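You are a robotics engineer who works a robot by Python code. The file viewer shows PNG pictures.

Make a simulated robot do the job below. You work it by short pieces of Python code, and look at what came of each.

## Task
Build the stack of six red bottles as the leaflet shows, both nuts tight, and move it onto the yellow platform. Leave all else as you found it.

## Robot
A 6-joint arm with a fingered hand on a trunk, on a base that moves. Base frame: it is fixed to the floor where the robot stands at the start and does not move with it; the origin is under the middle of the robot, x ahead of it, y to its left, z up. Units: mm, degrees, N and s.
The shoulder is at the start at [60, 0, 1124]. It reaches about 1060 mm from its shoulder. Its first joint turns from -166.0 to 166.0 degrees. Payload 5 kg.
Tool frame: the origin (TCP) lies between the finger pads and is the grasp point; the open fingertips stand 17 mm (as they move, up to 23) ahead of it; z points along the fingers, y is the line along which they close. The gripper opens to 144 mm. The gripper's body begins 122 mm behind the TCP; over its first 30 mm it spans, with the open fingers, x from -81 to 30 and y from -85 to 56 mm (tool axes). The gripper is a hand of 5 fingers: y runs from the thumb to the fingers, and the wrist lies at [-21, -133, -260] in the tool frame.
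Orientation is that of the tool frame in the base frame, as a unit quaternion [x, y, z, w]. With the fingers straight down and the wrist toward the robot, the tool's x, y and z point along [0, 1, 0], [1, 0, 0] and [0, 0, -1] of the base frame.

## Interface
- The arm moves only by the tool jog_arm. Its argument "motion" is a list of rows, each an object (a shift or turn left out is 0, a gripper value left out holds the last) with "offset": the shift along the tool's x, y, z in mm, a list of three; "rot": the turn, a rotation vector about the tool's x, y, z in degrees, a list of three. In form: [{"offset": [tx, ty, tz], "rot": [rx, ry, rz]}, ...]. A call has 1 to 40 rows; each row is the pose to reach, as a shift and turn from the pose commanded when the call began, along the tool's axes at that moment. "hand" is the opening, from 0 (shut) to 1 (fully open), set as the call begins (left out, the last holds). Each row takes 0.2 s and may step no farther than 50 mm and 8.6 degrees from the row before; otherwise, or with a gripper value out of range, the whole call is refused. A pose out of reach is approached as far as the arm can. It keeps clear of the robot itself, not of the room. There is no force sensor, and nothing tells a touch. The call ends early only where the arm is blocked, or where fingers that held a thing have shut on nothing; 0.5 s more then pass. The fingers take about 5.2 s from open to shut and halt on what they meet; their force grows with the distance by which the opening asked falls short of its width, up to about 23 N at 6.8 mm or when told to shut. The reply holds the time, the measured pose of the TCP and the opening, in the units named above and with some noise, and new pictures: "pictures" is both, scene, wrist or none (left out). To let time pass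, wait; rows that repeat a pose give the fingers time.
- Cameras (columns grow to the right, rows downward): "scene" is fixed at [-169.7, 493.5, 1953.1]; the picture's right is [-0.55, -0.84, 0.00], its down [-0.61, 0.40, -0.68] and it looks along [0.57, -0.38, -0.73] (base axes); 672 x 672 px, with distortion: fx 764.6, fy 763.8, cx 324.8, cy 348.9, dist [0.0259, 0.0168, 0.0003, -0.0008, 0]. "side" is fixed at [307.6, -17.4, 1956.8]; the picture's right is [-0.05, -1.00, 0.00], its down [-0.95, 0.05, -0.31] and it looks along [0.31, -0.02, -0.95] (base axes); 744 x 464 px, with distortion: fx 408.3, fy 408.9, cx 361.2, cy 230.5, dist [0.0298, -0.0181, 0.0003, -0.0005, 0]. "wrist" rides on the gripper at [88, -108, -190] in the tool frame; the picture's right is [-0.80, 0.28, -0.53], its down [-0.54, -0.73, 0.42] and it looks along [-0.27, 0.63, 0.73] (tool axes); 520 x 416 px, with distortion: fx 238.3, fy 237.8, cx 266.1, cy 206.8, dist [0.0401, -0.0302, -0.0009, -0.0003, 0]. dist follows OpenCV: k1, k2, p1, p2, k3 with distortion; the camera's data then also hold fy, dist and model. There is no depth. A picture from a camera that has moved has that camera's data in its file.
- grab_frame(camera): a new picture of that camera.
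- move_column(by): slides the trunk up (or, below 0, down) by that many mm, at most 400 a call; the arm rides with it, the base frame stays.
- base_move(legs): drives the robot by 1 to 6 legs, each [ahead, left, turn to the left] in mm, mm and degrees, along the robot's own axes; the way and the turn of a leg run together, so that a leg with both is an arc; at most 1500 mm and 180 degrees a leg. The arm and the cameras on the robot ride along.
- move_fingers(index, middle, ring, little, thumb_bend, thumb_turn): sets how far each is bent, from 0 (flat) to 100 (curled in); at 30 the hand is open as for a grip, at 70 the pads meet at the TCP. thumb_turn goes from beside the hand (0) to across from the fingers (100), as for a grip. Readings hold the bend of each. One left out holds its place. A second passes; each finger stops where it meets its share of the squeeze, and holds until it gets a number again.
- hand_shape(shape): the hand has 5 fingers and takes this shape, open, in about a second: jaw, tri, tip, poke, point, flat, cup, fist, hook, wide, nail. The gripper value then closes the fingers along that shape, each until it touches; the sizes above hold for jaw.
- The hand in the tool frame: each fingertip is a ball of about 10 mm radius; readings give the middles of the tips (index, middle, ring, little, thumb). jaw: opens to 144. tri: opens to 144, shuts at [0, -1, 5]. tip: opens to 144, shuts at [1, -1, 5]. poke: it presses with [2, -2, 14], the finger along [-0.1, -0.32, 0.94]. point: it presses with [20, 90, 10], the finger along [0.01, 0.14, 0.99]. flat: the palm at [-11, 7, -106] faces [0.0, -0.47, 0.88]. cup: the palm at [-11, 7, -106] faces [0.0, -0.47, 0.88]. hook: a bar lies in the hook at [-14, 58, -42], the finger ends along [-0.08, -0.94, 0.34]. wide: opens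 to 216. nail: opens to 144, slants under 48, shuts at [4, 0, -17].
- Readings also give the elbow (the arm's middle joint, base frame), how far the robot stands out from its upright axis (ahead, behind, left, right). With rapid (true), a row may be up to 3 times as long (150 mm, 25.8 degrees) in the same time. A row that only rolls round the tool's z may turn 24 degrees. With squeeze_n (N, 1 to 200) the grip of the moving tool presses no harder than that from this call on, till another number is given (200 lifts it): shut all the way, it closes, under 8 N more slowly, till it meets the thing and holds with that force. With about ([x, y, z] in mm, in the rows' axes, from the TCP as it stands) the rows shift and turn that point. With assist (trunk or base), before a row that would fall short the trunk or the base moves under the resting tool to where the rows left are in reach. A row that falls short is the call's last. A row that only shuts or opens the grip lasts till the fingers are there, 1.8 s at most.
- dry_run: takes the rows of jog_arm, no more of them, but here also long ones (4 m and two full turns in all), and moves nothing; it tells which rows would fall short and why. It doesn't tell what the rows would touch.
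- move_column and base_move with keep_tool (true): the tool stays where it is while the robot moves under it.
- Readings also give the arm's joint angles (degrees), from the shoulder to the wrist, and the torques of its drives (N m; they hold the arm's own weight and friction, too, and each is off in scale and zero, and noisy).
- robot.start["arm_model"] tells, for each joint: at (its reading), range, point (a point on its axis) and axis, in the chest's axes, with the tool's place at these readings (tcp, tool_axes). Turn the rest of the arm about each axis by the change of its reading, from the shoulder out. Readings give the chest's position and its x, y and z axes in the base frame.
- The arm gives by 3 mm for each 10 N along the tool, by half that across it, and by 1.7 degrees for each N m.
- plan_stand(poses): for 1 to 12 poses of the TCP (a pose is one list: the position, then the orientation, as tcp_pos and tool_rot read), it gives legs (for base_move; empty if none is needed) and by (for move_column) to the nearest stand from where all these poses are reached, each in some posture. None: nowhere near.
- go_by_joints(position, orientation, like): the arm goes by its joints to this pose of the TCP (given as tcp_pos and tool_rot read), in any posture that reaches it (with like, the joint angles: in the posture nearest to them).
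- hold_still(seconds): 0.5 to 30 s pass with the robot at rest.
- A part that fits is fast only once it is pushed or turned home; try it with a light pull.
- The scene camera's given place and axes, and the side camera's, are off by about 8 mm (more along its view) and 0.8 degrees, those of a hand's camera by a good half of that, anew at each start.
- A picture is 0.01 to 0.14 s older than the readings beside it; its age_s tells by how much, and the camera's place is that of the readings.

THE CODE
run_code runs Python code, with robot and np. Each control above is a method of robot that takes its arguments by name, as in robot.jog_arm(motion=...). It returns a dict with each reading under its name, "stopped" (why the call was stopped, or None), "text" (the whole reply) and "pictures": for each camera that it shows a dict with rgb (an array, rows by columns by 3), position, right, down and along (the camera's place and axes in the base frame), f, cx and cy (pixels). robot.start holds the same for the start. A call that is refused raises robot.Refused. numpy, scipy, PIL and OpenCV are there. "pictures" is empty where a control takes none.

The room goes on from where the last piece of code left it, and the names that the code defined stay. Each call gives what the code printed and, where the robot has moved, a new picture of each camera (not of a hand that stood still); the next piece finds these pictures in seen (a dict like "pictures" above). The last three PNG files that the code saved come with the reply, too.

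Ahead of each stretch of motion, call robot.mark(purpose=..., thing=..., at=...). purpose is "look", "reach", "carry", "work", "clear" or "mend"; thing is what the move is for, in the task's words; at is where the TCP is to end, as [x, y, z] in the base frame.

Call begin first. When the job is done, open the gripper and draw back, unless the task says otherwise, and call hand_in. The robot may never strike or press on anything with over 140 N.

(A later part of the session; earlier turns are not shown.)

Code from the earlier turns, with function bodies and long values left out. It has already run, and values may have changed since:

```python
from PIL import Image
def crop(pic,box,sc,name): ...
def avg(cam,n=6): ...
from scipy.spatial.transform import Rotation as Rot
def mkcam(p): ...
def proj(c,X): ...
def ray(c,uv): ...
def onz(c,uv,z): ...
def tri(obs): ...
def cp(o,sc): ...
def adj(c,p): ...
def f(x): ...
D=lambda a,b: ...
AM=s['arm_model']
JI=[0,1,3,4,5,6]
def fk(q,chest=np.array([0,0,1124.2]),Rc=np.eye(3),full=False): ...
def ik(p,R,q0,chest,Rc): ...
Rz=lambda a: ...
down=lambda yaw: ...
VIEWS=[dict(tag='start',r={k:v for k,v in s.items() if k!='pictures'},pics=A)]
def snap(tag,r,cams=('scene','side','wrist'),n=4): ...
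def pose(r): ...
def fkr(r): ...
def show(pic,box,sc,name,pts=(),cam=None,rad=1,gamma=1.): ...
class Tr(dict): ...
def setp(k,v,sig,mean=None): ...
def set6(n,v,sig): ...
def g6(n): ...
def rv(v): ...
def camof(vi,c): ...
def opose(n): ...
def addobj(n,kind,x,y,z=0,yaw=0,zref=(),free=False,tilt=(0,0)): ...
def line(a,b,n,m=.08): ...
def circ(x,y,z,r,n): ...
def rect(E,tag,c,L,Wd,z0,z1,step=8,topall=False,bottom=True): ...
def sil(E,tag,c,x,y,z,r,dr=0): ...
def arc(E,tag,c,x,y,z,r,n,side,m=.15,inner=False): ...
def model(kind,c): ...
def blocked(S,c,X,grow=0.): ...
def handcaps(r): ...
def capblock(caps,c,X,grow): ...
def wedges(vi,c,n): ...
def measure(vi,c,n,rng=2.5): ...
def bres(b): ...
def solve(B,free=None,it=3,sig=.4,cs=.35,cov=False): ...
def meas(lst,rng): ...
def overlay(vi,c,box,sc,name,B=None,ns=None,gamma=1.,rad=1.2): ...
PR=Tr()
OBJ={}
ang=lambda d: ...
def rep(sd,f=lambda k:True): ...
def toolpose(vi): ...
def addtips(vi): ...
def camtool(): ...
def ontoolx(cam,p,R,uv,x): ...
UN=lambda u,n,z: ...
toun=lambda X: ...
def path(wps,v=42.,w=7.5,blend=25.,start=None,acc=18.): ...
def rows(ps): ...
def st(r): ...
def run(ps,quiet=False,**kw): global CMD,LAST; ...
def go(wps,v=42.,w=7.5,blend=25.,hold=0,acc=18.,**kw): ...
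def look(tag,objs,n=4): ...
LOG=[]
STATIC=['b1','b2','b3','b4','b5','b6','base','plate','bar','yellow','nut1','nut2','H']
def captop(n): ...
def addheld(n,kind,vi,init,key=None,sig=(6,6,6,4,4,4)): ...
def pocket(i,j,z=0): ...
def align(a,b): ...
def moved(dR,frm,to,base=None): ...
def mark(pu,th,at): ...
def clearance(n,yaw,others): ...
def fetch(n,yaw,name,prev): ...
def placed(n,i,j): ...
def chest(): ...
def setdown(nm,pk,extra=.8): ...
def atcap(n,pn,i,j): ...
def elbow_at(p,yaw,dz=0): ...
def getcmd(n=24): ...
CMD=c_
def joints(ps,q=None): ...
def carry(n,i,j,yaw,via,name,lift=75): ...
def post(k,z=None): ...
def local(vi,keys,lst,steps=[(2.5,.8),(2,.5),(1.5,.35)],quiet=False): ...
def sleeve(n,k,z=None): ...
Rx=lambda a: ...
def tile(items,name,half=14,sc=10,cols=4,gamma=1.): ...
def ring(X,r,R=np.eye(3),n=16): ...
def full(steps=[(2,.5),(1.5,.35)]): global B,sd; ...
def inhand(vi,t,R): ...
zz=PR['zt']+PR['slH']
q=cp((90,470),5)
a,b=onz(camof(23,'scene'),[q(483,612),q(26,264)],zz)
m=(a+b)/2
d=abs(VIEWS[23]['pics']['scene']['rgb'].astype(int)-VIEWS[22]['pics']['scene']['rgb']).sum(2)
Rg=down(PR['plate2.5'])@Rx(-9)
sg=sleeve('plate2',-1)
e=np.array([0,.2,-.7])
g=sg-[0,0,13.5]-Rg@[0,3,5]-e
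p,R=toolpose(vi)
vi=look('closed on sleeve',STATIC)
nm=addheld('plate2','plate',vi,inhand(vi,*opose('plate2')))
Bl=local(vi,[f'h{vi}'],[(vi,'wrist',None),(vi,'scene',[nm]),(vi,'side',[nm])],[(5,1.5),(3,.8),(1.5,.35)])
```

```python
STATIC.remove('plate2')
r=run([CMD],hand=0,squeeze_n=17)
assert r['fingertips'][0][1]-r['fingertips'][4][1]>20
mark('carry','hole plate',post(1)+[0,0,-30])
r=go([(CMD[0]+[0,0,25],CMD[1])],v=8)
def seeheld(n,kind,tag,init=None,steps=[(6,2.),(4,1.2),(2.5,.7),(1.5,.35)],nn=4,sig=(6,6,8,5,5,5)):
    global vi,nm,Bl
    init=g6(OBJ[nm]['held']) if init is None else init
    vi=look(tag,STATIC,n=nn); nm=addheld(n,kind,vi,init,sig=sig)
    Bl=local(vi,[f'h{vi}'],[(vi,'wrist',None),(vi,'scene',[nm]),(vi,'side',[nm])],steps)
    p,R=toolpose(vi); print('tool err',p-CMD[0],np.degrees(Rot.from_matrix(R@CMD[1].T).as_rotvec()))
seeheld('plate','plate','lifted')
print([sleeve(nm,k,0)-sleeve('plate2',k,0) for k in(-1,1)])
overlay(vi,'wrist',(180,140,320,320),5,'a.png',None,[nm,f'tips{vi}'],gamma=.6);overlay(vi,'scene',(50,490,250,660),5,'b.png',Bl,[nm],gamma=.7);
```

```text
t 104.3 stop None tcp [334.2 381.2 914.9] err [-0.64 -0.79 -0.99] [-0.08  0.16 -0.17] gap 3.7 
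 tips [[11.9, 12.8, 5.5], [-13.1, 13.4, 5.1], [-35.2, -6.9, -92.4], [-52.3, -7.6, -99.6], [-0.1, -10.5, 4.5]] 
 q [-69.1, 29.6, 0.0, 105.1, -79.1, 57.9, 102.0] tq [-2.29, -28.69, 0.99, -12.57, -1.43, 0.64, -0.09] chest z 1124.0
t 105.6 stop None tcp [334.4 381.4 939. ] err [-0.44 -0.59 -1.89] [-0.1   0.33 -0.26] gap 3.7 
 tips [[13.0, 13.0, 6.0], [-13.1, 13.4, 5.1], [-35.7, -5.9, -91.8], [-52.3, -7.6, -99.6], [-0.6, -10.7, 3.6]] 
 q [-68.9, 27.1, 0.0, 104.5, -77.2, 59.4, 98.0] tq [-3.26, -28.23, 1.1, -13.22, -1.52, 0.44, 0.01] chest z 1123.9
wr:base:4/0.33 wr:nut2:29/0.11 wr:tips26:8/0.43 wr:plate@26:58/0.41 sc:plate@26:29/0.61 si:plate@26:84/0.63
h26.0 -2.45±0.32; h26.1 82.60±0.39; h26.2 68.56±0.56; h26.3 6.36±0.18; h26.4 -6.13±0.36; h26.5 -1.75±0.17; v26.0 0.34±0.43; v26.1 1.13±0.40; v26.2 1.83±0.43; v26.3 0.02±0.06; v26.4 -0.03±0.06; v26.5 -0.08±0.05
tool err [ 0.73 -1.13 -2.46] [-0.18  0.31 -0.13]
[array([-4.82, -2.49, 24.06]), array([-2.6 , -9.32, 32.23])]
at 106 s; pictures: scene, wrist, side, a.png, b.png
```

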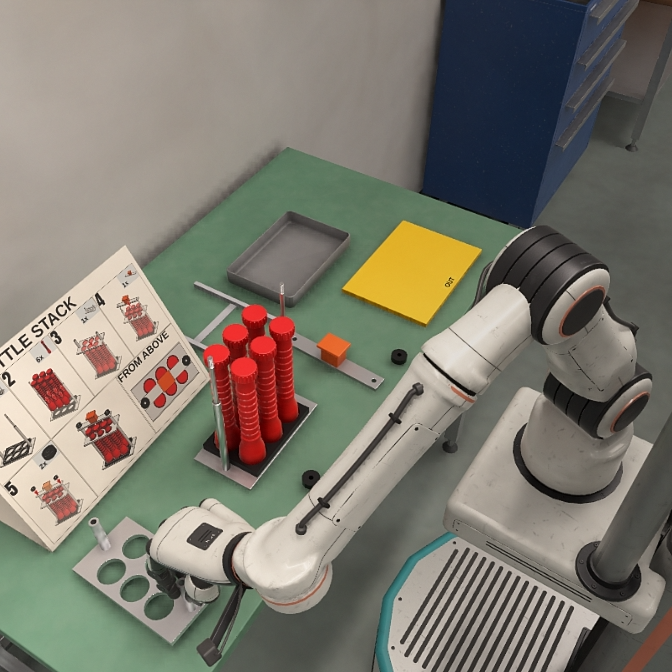

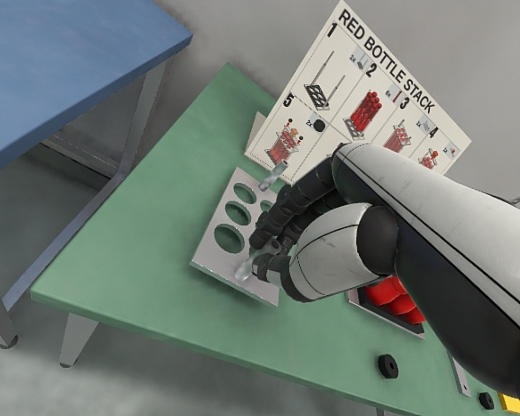

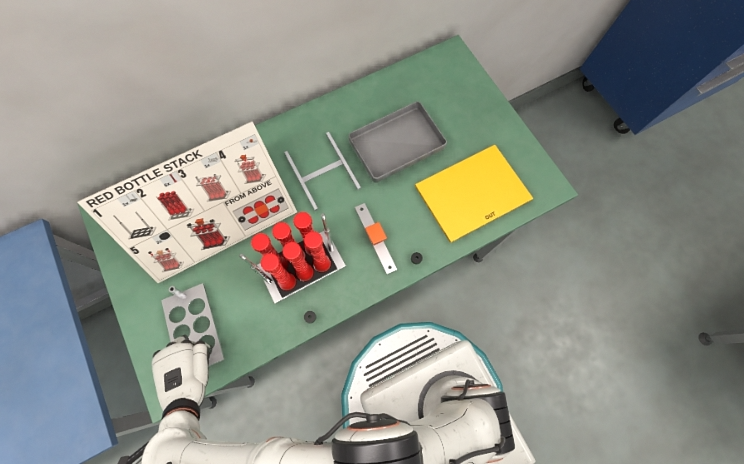

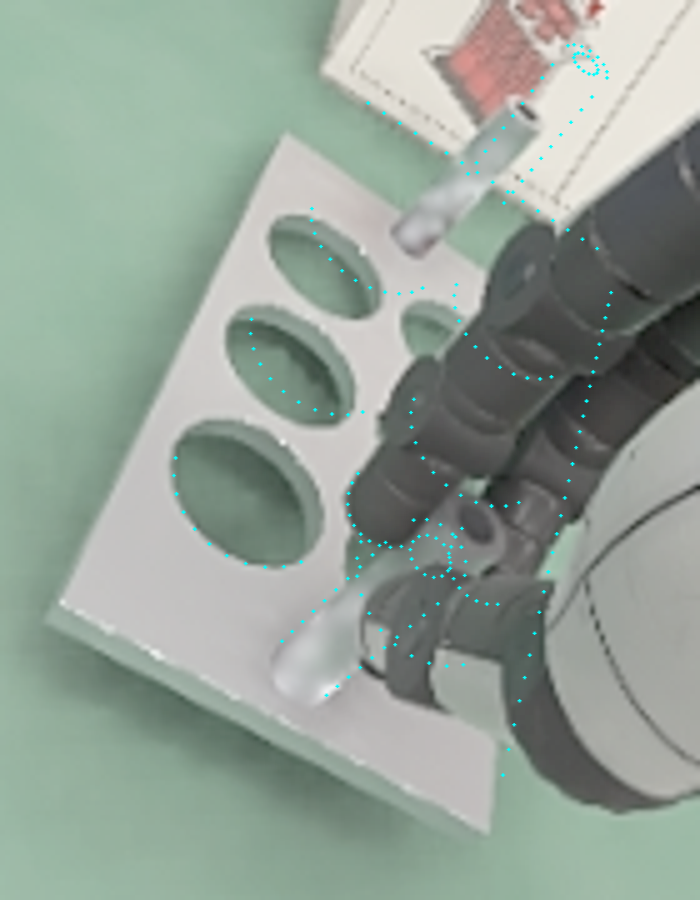

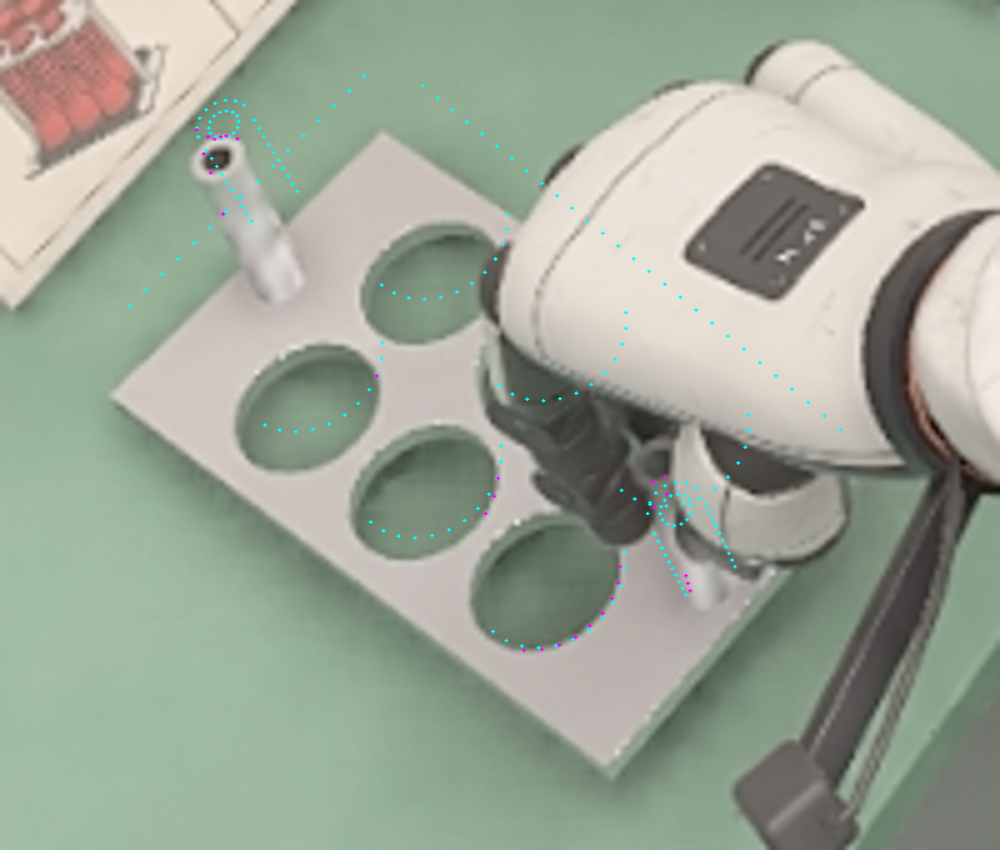

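```python
t,R=opose('plate2'); dR=Rot.from_rotvec(R[:,1]*np.radians(6.5)).as_matrix(); piv=sleeve('plate2',-1)-[0,0,13]
set6('h26',inhand(vi,piv+[0,0,23.5]+dR@(t-piv),dR@R),(6,6,8,5,5,5))
Bl=local(vi,[f'h{vi}'],[(vi,'wrist',None),(vi,'scene',[nm]),(vi,'side',[nm])],[(4,1.2),(2.5,.7),(1.5,.35)])
print([sleeve(nm,k,0)-sleeve('plate2',k,0) for k in(-1,1)])
t,R=opose(nm); p,Rt=toolpose(vi); print('sleeve top in tool',Rt.T@(sleeve(nm,-1)-p))
pts=[np.vstack([line([-108,-57,z],[-108,57,z],30,0)[0],line([-108,57,z],[108,57,z],30,0)[0],circ(-52,26,z,22.15,30)[0]])@R.T+t for z in (PR['plT'],PR['plT']-6,PR['plT']-8)]
show(VIEWS[vi]['pics']['wrist'],(185,210,285,310),10,'a.png',pts,camof(vi,'wrist'),1.5,.8); show(VIEWS[vi]['pics']['scene'],(110,570,215,650),10,'b.png',pts,camof(vi,'scene'),1.5,.8)
show(VIEWS[24]['pics']['wrist'],(370,320,520,416),7,'c.png',gamma=.6);
```

```text
wr:base:3/0.15 wr:nut2:29/0.11 wr:tips26:9/0.27 wr:plate@26:100/0.09 sc:plate@26:104/0.07 si:plate@26:107/0.08
h26.0 0.60±0.17; h26.1 80.77±0.24; h26.2 84.07±0.33; h26.3 15.96±0.08; h26.4 -0.03±0.14; h26.5 0.25±0.08; v26.0 -0.02±0.37; v26.1 0.09±0.34; v26.2 0.69±0.32; v26.3 0.05±0.05; v26.4 -0.02±0.05; v26.5 -0.00±0.03
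[array([-4.03, -1.64, 25.59]), array([-5.55, -1.89,  1.81])]
sleeve top in tool [ 0.24  9.47 -8.4 ]
at 106 s; pictures: a.png, b.png, c.png
```

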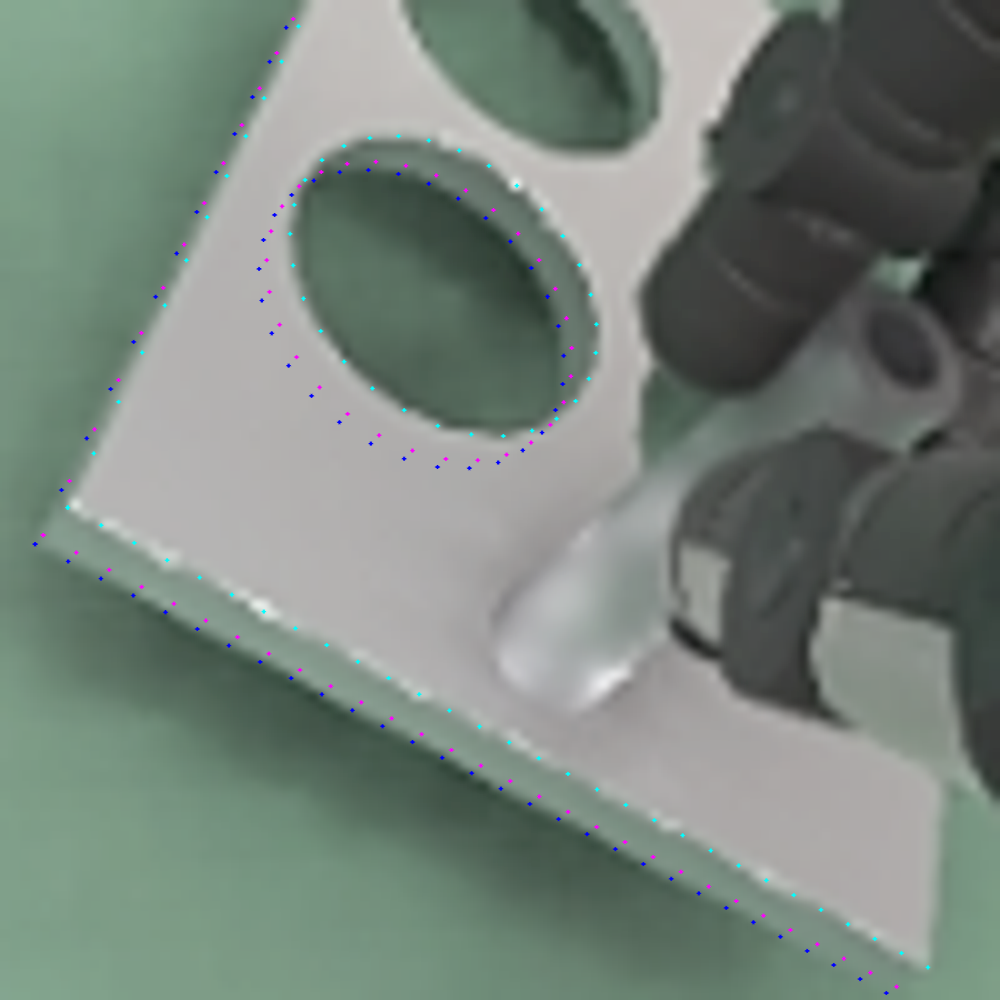

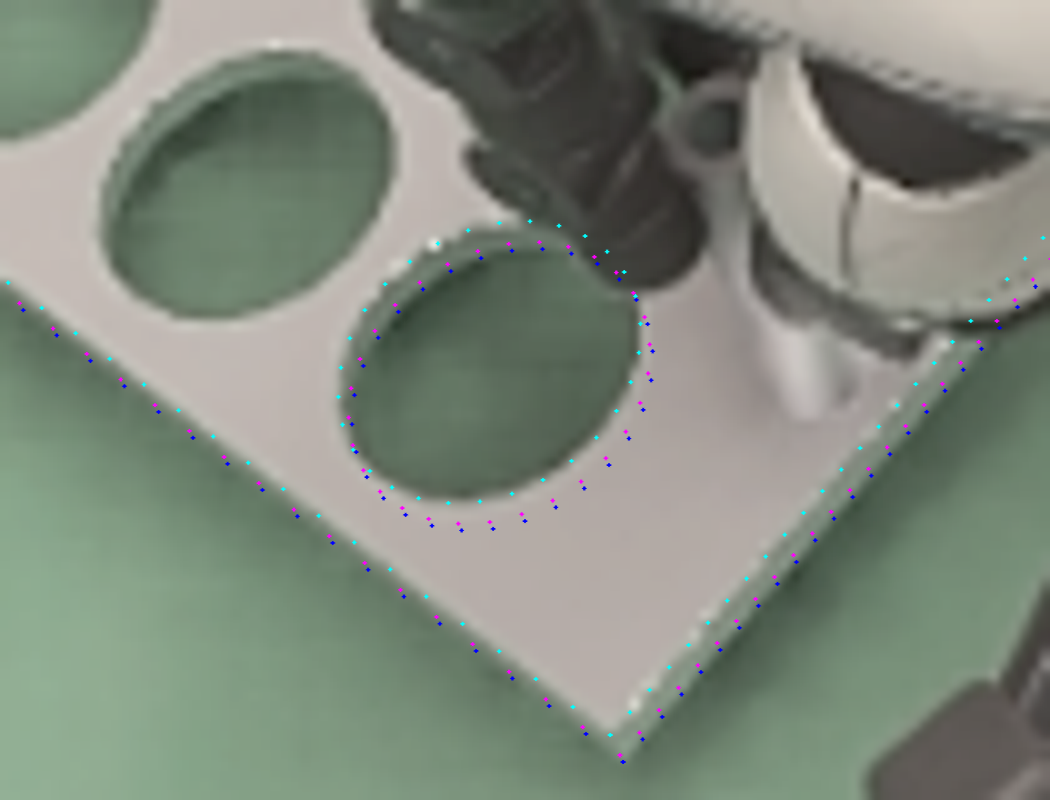

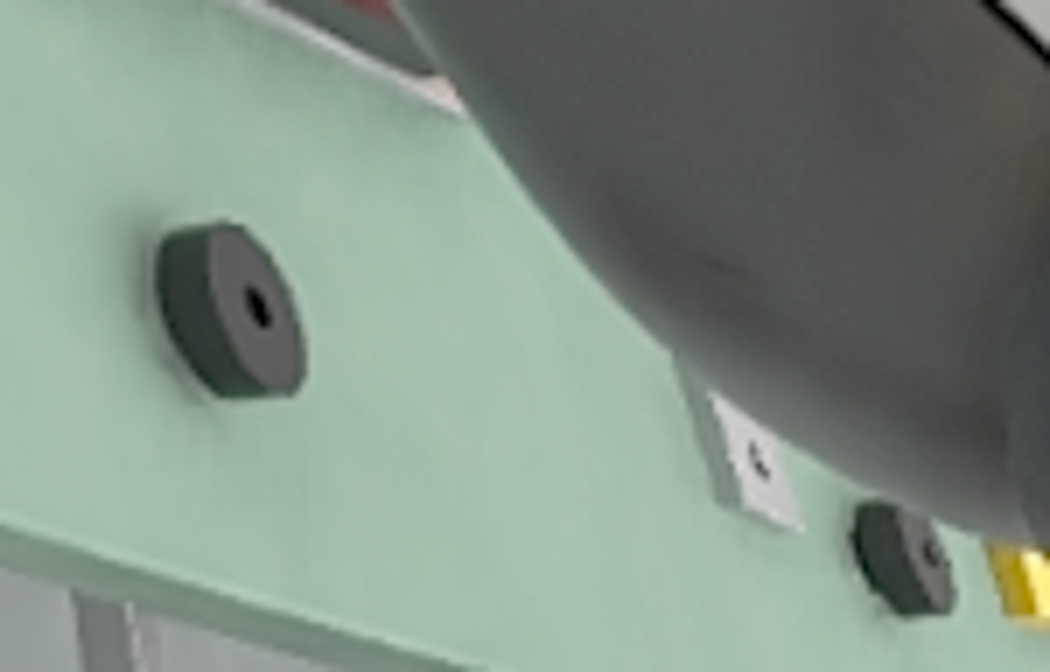

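```python
def armframe(q,ch,Rc):
    R=np.eye(3); t=np.zeros(3); P_=[];Ax=[]
    for i in JI:
        a=np.array(AM['axis'][i]); a/=np.linalg.norm(a); p=np.array(AM['point'][i]); P_.append(Rc@(R@p+t)+ch); Ax.append(Rc@R@a)
        Ri=Rot.from_rotvec(a*np.radians(q[i]-AM['at'][i])).as_matrix(); t=t+R@(p-Ri@p); R=R@Ri
    return np.array(P_),np.array(Ax)
T=[]
for v,c in [(2,'scene'),(4,'scene'),(14,'scene'),(26,'scene'),(4,'side'),(17,'side')]:
    r_=VIEWS[v]['r']; P_,Ax=armframe(r_['joint angles'],np.array(r_['chest position']),np.array(r_['chest axes']).T); w=P_[4]; Rw=np.c_[Ax[3],np.cross(Ax[4],Ax[3]),Ax[4]]
    cam=camof(v,c); u,vv=np.round(proj(cam,w)[0]).astype(int)
    T.append(show(VIEWS[v]['pics'][c],(u-65,vv-65,u+65,vv+65),3,None,[ring(w+Ax[4]*50,45,Rw,30),ring(w-Ax[4]*50,45,Rw,30),w+Ax[4]*np.arange(-100,101,10)[:,None],ring(w-Ax[3]*100,45,np.c_[Rw[:,1],Rw[:,2],Rw[:,0]],30)],cam,1.3))
Image.fromarray(np.vstack([np.hstack(T[:3]),np.hstack(T[3:])])).save('a.png')
t,R=opose('plate2'); far=t+R@[108,0,0]
for a in (0,-10,-15,-20):
    c=far+Rz(a)@(t-far); Rg2=down(PR['plate2.5']+90+a); q,e=ik(np.r_[c[:2],865],Rg2,[-35,35,0,90,20,40,-40],*chest()); P_,Ax=armframe(q,*chest())
    print(a,q,e,toun(P_[4]),toun(Ax[4]),'dist',min(np.linalg.norm(P_[4]-Ax[3]*s_-post(-1,z)) for s_ in range(0,300,10) for z in range(200,290,5)))
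```

```text
0 [ -37.64   41.37    0.     89.25   42.14   41.04 -100.76] 2.9097449653693414e-13 [ -59.69  573.58 1125.23] [-0.96  0.24  0.11] dist 80.3011979176099
-10 [-40.26  40.7    0.    90.43  44.02  31.83 -87.88] 7.7688815510006e-13 [ -78.54  553.24 1125.24] [-0.97  0.22  0.12] dist 104.75082352315162
-15 [-41.59  40.67   0.    90.48  43.1   27.5  -79.83] 1.3494927269765195e-13 [ -89.22  544.38 1125.24] [-0.98  0.19  0.11] dist 117.49076754361174
-20 [-42.92  40.84   0.    90.16  40.16  23.48 -70.  ] 6.083908545527612e-13 [-100.64  536.48 1125.25] [-0.99  0.13  0.09] dist 130.3357075327783
at 106 s; pictures: a.png
```

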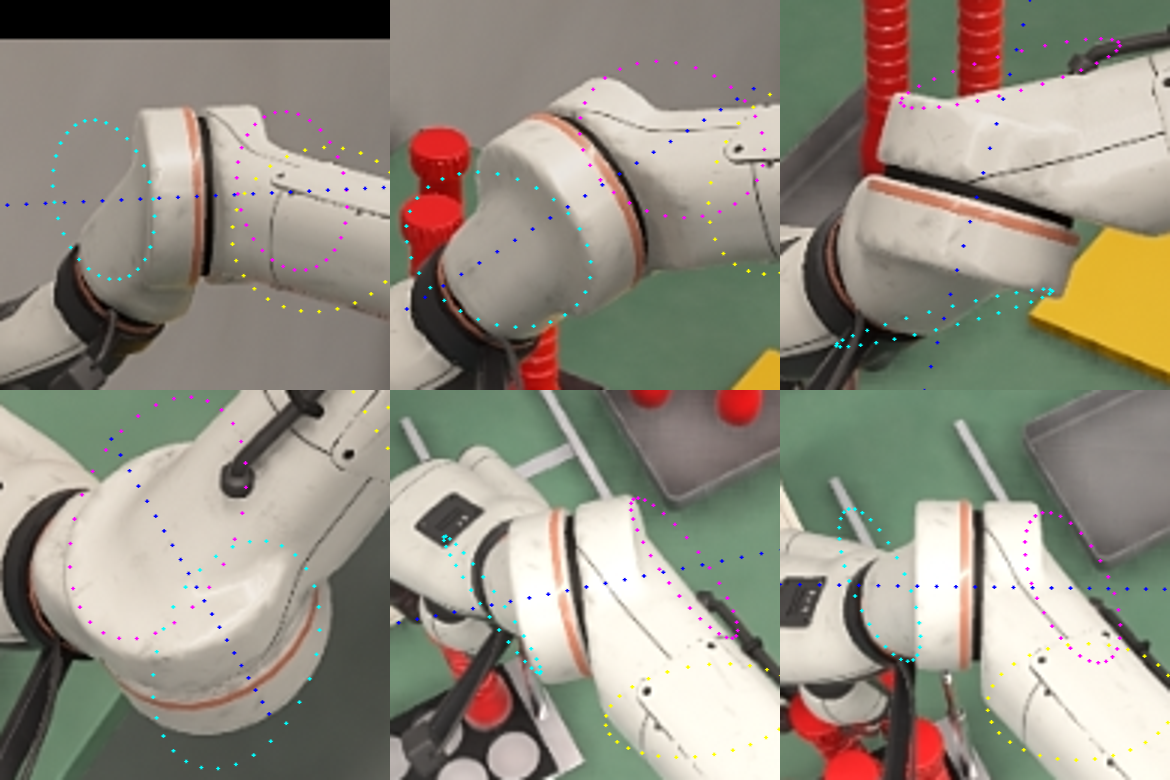

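```python
p1_,R1_=moved(Rz(-8),far,far-[0,0,25]); mark('mend','hole plate',p1_)
r=go([(p1_,R1_)],v=12,w=4)
LAST=robot.hand_shape(shape='jaw'); st(LAST)
c=far+Rz(-8)@(t-far); addobj('plate3','plate',c[0],c[1],0,PR['plate2.5']-8,('zt',)); STATIC.append('plate3')
vi=look('plate down',STATIC)
Bl=local(vi,['plate3'],[(vi,'wrist',None),(vi,'scene',['plate3']),(vi,'side',['plate3'])],[(6,2.),(4,1.2),(2.5,.7),(1.5,.35)])
overlay(vi,'wrist',(180,140,340,330),4,'a.png',Bl,['plate3']);
```

```text
t 106.9 stop None tcp [325.8 409.3 914.9] err [-0.86 -0.21 -0.99] [-0.15 -0.16 -0.08] gap 3.7 
 tips [[13.1, 11.7, 5.9], [-13.1, 13.4, 5.1], [-35.7, -5.9, -91.8], [-52.3, -7.6, -99.6], [-0.7, -11.1, 4.8]] 
 q [-70.6, 36.1, 0.0, 94.0, -75.7, 68.1, 98.2] tq [-2.15, -31.13, 1.0, -12.21, -1.78, 0.38, -0.06] chest z 1124.0
t 107.8 stop None tcp [326.8 409.2 914.4] err [ 0.14 -0.31 -1.49] [-0.08 -0.06  0.  ] gap 139.1 
 tips [[10.9, 79.7, 5.0], [-14.4, 75.4, 6.7], [-39.6, 77.2, 2.0], [-59.8, 62.3, -17.6], [0.7, -79.0, 4.2]] 
 q [-70.6, 36.1, 0.0, 94.1, -75.8, 67.9, 98.3] tq [-2.77, -30.41, 0.72, -12.31, -1.56, 0.51, -0.19] chest z 1124.0
wr:nut2:13/0.22 wr:p6:4/0.15 wr:plate3:160/0.12 wr:tips27:21/0.26 sc:plate3:109/0.09 si:plate3:103/0.09
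plate3.0 423.58±0.09; plate3.1 432.98±0.09; plate3.5 12.68±0.06; v27.0 0.60±0.30; v27.1 0.04±0.28; v27.2 0.12±0.32; v27.3 -0.03±0.04; v27.4 0.04±0.05; v27.5 0.02±0.04
at 108 s; pictures: scene, wrist, side, a.png
```

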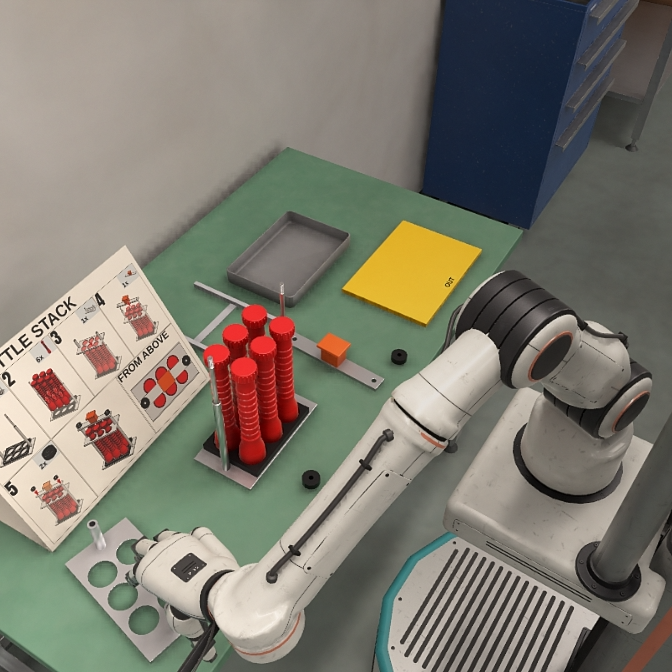

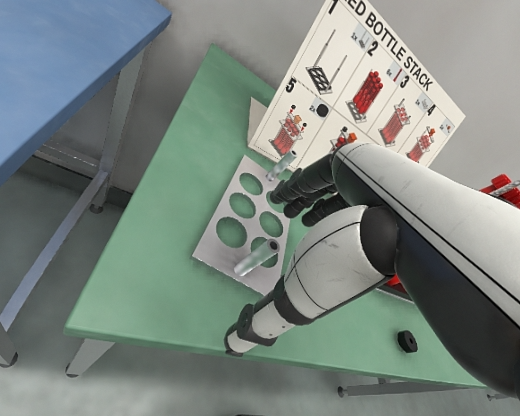

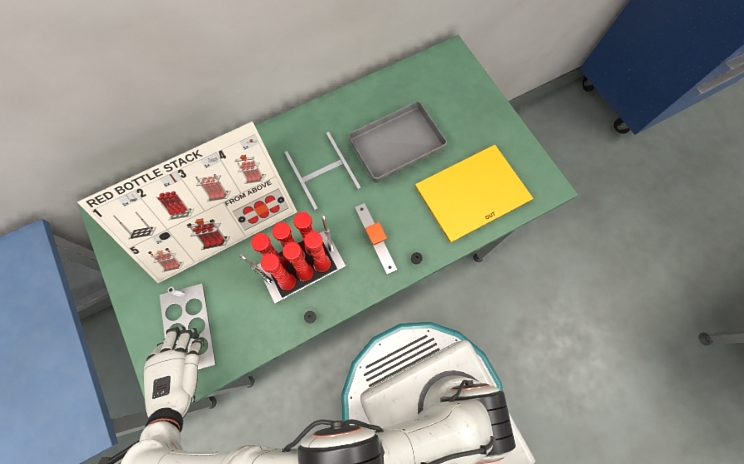

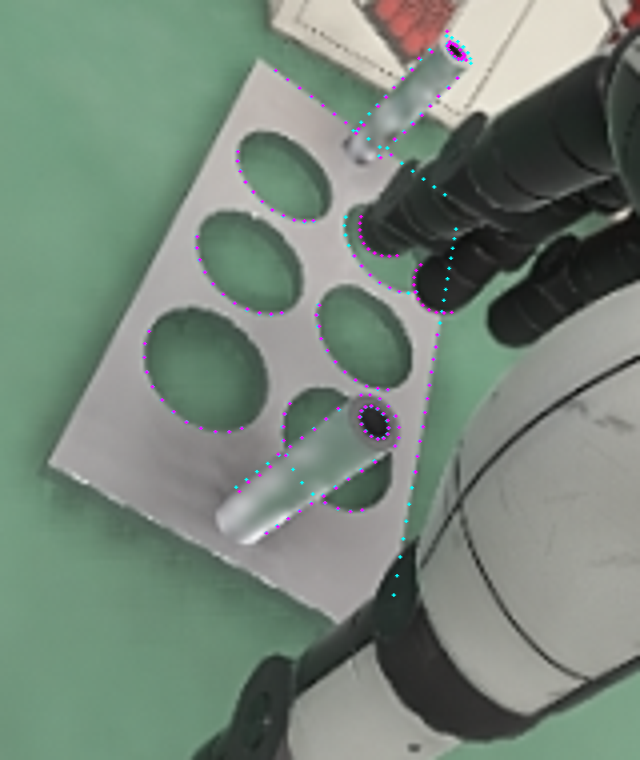

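```python
def armclear(ps):
    out=[]
    for qq in joints(ps):
        q=np.zeros(7); q[JI]=qq[:6]; P_,Ax=armframe(q,*chest())
        out.append(min(np.linalg.norm(P_[4]-Ax[3]*s_-post(k,z)) for s_ in range(0,300,15) for z in range(200,290,12) for k in(-1,1)))
    return np.round(out)
t,R=opose('plate3'); Rg=down(PR['plate3.5']+90); ZT=PR['zt']+PR['plT']-8; g=np.r_[(t+Rg[:,0]*10)[:2],ZT+18.5]
wps=[(CMD[0]+[0,0,40],CMD[1],22,14),(np.r_[g[:2],955],Rg,30,18),(g,Rg,20)]
ps=path(wps,v=30); print(joints(ps)[::2],armclear(ps),robot.dry_run(motion=rows(ps))['text'])
mark('reach','hole plate',g)
r=run(ps,hand=130/144)
vi=look('astride plate',STATIC)
Bl=local(vi,['plate3'],[(vi,'wrist',None),(vi,'scene',['plate3']),(vi,'side',['plate3'])])
p,Rt=toolpose(vi); print(p-CMD[0],Rt.T@(np.r_[opose('plate3')[0][:2],ZT]-p),ang(Rt[:,1])-PR['plate3.5'])
overlay(vi,'wrist',(150,150,350,400),4,'a.png',None,['plate3',f'tips{vi}'],gamma=.7); overlay(vi,'scene',(50,480,230,665),5,'b.png',None,['plate3'],gamma=.7);
```

```text
[[-70.52  35.05  94.23 -75.41  68.36  97.38   0.  ]
 [-69.6   30.97  95.66 -74.53  66.26  92.43   0.  ]
 [-65.72  26.72 101.66 -73.99  50.7   87.52   0.  ]
 [-60.71  23.98 105.2  -70.47  34.99  78.59   0.  ]
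 [-55.04  23.07 105.89 -55.49  20.46  57.04   0.  ]
 [-49.37  24.24 103.5   -5.28  14.32  -3.85   0.  ]
 [-44.36  27.44  98.04  28.57  24.57 -56.03   0.  ]
 [-40.67  32.44  90.35  32.12  39.18 -79.13   0.  ]
 [-40.38  35.79  90.61  36.93  36.85 -84.1    0.  ]
 [-40.39  39.2   91.09  42.71  33.85 -89.05   0.  ]] [383. 387. 380. 363. 344. 322. 298. 273. 249. 225. 201. 180. 161. 146. 136. 126. 118. 112. 108. 106.] every row is in reach
fingertips at the last pose, as now bent (base frame): [[387.0, 506.0, 862.0], [412.0, 508.0, 860.0], [436.0, 514.0, 865.0], [459.0, 504.0, 885.0], [431.0, 353.0, 863.0]]
Traceback (most recent call last):
  File "code48", line 12, in <module>
    r=run(ps,hand=130/144)
AssertionError: [[-70.52  35.05  94.23 -75.41  68.36  97.38   0.  ]
 [-70.51  33.24  93.85 -74.81  69.83  94.77   0.  ]
 [-69.6   30.97  95.66 -74.53  66.26  92.43   0.  ]
 [-67.83  28.66  98.94 -74.42  58.54  90.26   0.  ]
 [-65.72  26.72 101.66 -73.99  50.7   87.52   0.  ]
 [-63.33  25.14 103.77 -72.88  42.82  83.83   0.  ]
 [-60.71  23.98 105.2  -70.47  34.99  78.59   0.  ]
 [-57.92  23.28 105.92 -65.54  27.39  70.57   0.  ]
 [-55.04  23.07 105.89 -55.49  20.46  57.04   0.  ]
 [-52.16  23.39 105.08 -35.45  15.36  32.62   0.  ]
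 [-49.37  24.24 103.5   -5.28  14.32  -3.85   0.  ]
 [-46.75  25.59 101.14  18.09  18.1  -35.8    0.  ]
 [-44.36  27.44  98.04  28.57  24.57 -56.03   0.  ]
 [-42.25  29.76  94.21  31.78  32.12 -69.39   0.  ]
 [-40.67  32.44  90.35  32.12  39.18 -79.13   0.  ]
 [-40.37  34.22  90.15  34.2   38.53 -81.86   0.  ]
 [-40.38  35.79  90.61  36.93  36.85 -84.1    0.  ]
 [-40.38  37.46  90.92  39.78  35.28 -86.51   0.  ]
 [-40.39  39.2   91.09  42.71  33.85 -89.05   0.  ]
 [-40.39  39.98  91.12  44.02  33.27 -90.22   0.  ]]
at 108 s; pictures: scene, wrist, side
```

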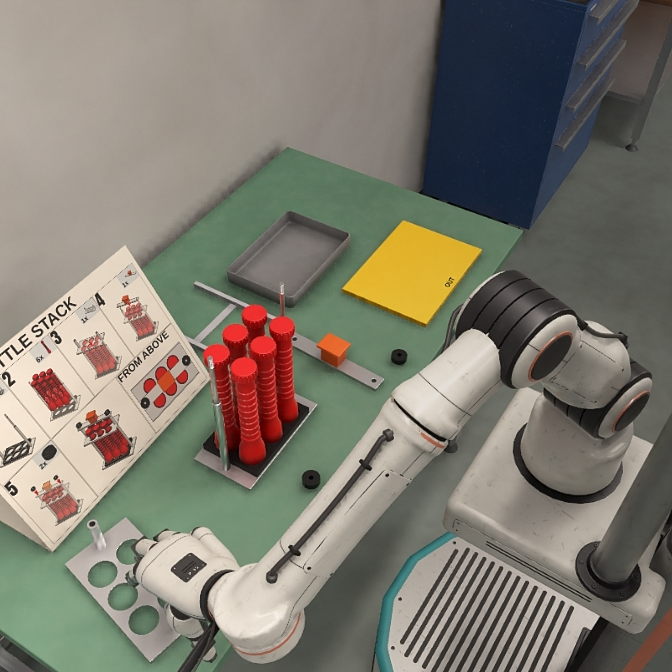

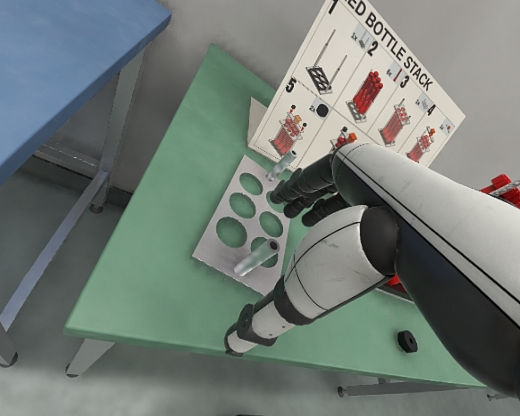

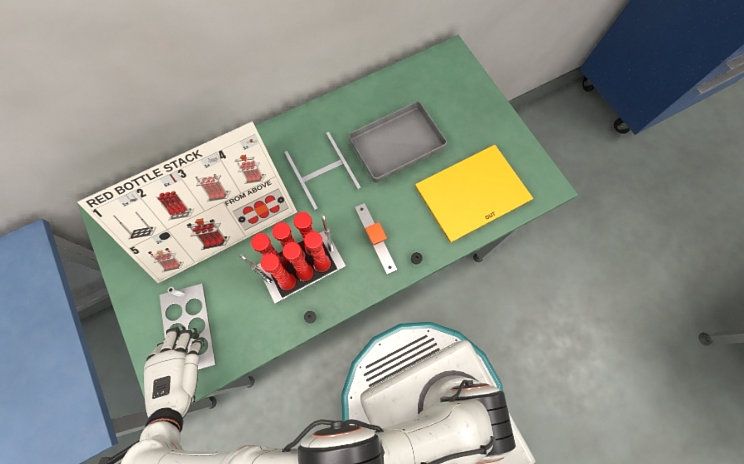

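```python
mid=(CMD[0]+g)/2; mid[2]=972
wps=[(CMD[0]+[0,0,42],down(14),22,14),(mid,down(58)@Rx(9),30,25),(np.r_[g[:2],958],Rg,30,18),(g,Rg,20)]
ps=path(wps,v=30); Q=joints(ps); print(abs(np.diff(Q,axis=0)).max(0),Q[:,4].min(),armclear(ps).min())
print(min((p+R@f)[2] for p,R in ps[3:-5] for f in LAST['fingertips'])-11)
r=run(ps,hand=130/144)
vi=look('astride plate',STATIC)
Bl=local(vi,['plate3'],[(vi,'wrist',None),(vi,'scene',['plate3']),(vi,'side',['plate3'])])
p,Rt=toolpose(vi); print(p-CMD[0],Rt.T@(np.r_[opose('plate3')[0][:2],ZT]-p),ang(Rt[:,1])-PR['plate3.5'])
overlay(vi,'wrist',(150,150,350,400),4,'a.png',None,['plate3',f'tips{vi}'],gamma=.7); overlay(vi,'scene',(50,480,230,665),5,'b.png',None,['plate3'],gamma=.7);
```

```text
[ 2.38  2.53  1.43 11.42  6.01 17.79  0.  ] 31.350752510625995 106.0
936.4164589214122
t 112.3 stop None tcp [414.9 431.1 867.1] err [ 1.08  0.31 -1.44] [-0.13  0.1   0.07] gap 130.5 
 tips [[8.8, 75.3, 5.9], [-14.9, 75.6, 6.5], [-38.5, 75.6, 0.1], [-61.4, 74.4, -23.6], [0.3, -76.3, 4.1]] 
 q [-40.5, 40.2, 0.0, 90.8, 43.5, 33.4, -89.7] tq [-2.87, -32.05, 0.65, -12.89, 2.25, 0.05, -0.16] chest z 1124.0
wr:plate3:117/0.07 wr:tips28:15/0.37 sc:plate3:101/0.11 si:plate3:59/0.09
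plate3.0 423.59±0.10; plate3.1 432.94±0.11; plate3.5 12.63±0.08; v28.0 -0.40±0.24; v28.1 -0.49±0.24; v28.2 0.04±0.26; v28.3 0.01±0.06; v28.4 -0.02±0.06; v28.5 -0.01±0.06
[ 0.43  0.5  -0.87] [-9.51 -0.44 17.61] 90.12888859477842
at 112 s; pictures: scene, wrist, side, a.png, b.png
```

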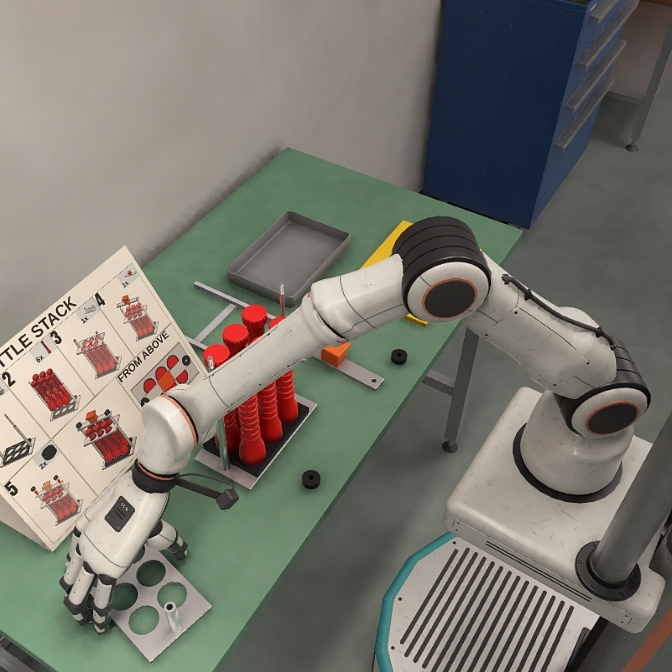

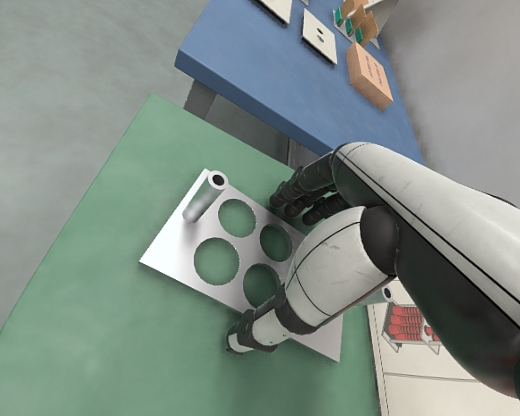

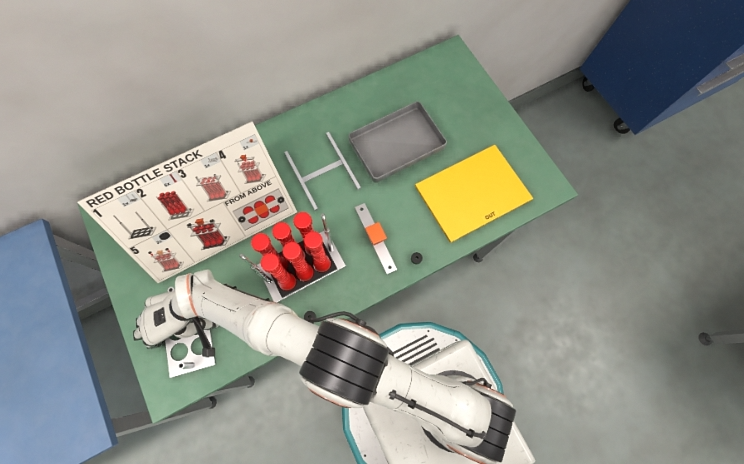

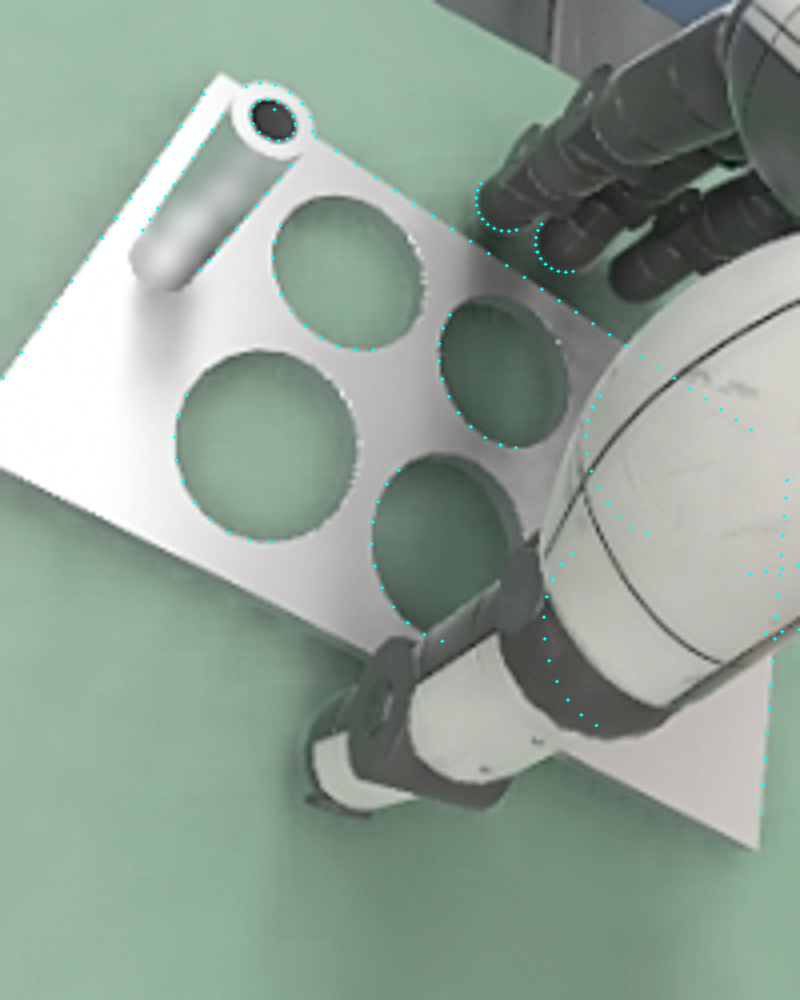

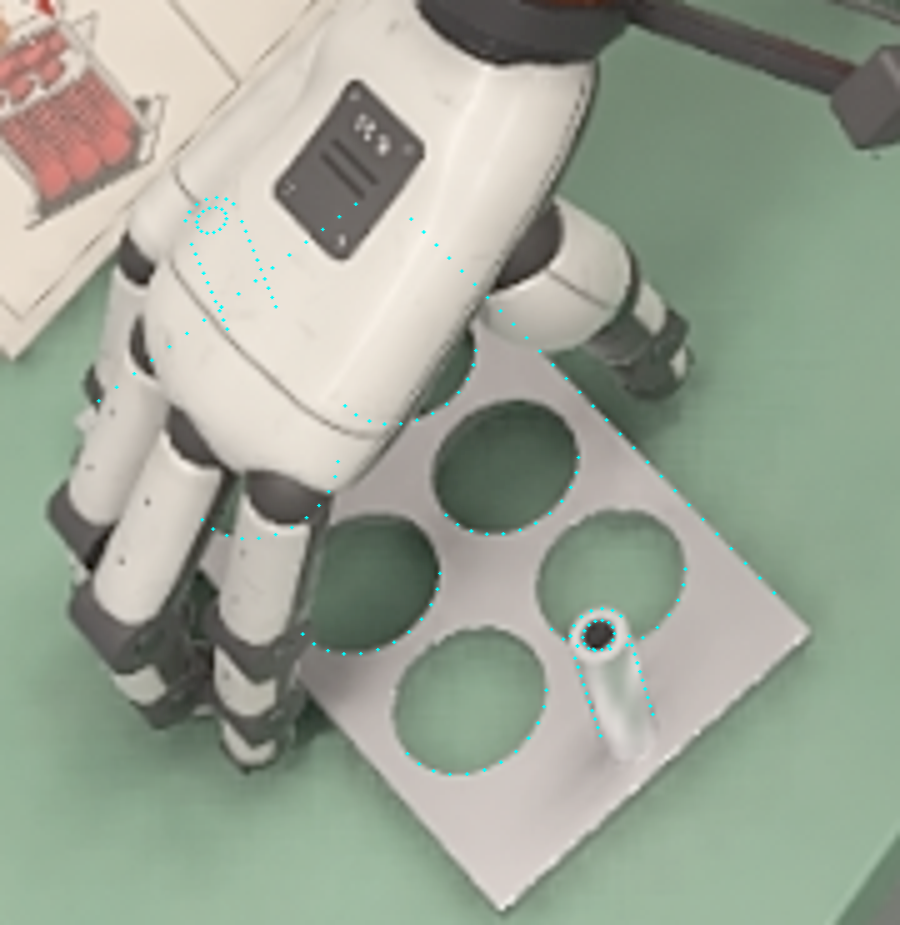

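```python
r=go([(CMD[0]+[0,0,-2.7],CMD[1])],v=2,hand=117/144)
r=run([CMD],hand=102/144,squeeze_n=17)
vi=look('grip plate',STATIC); nm=addheld('plate3','plate',vi,inhand(vi,*opose('plate3')))
Bl=local(vi,[f'h{vi}'],[(vi,'wrist',None),(vi,'scene',[nm]),(vi,'side',[nm])])
print([sleeve(nm,k,0)-sleeve('plate3',k,0) for k in(-1,1)],toolpose(vi)[0]-CMD[0])
overlay(vi,'wrist',(150,150,350,400),4,'a.png',None,[nm,f'tips{vi}'],gamma=.7); overlay(vi,'scene',(50,480,230,665),5,'b.png',None,[nm],gamma=.7);
```

```text
t 113.2 stop None tcp [414.4 430.9 866.6] err [0.58 0.11 0.76] [0.11 0.01 0.07] gap 118.0 
 tips [[8.0, 66.6, 6.1], [-14.7, 68.9, 6.2], [-40.0, 68.6, 0.8], [-62.0, 69.7, -21.6], [0.6, -64.1, 5.1]] 
 q [-40.5, 40.1, 0.0, 91.2, 44.6, 33.0, -90.8] tq [-2.83, -29.7, 1.14, -11.62, 1.75, 0.08, -0.17] chest z 1124.1
t 114.5 stop None tcp [414.3 431.6 867.6] err [0.48 0.81 1.76] [0.11 0.01 0.07] gap 112.5 
 tips [[9.2, 65.9, 6.2], [-14.8, 66.2, 5.2], [-39.5, 62.0, 0.7], [-60.5, 62.1, -18.9], [-0.6, -65.1, 5.2]] 
 q [-40.5, 40.2, 0.0, 91.1, 44.6, 33.0, -90.8] tq [-2.24, -30.01, 1.09, -11.28, 1.63, 0.08, -0.19] chest z 1124.0
wr:tips29:13/0.40 wr:plate3@29:108/0.08 sc:plate3@29:95/0.10 si:plate3@29:57/0.09
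h29.0 -10.17±0.07; h29.1 1.01±0.17; h29.2 11.93±0.21; h29.3 0.16±0.10; h29.4 0.05±0.07; h29.5 -90.30±0.09; v29.0 -0.20±0.27; v29.1 -0.06±0.32; v29.2 0.58±0.34; v29.3 0.02±0.06; v29.4 -0.01±0.06; v29.5 -0.01±0.07
[array([-0.4 ,  2.44,  0.06]), array([-0.31,  2.01,  0.14])] [-0.29  1.09  1.1 ]
at 114 s; pictures: scene, wrist, side, a.png, b.png
```

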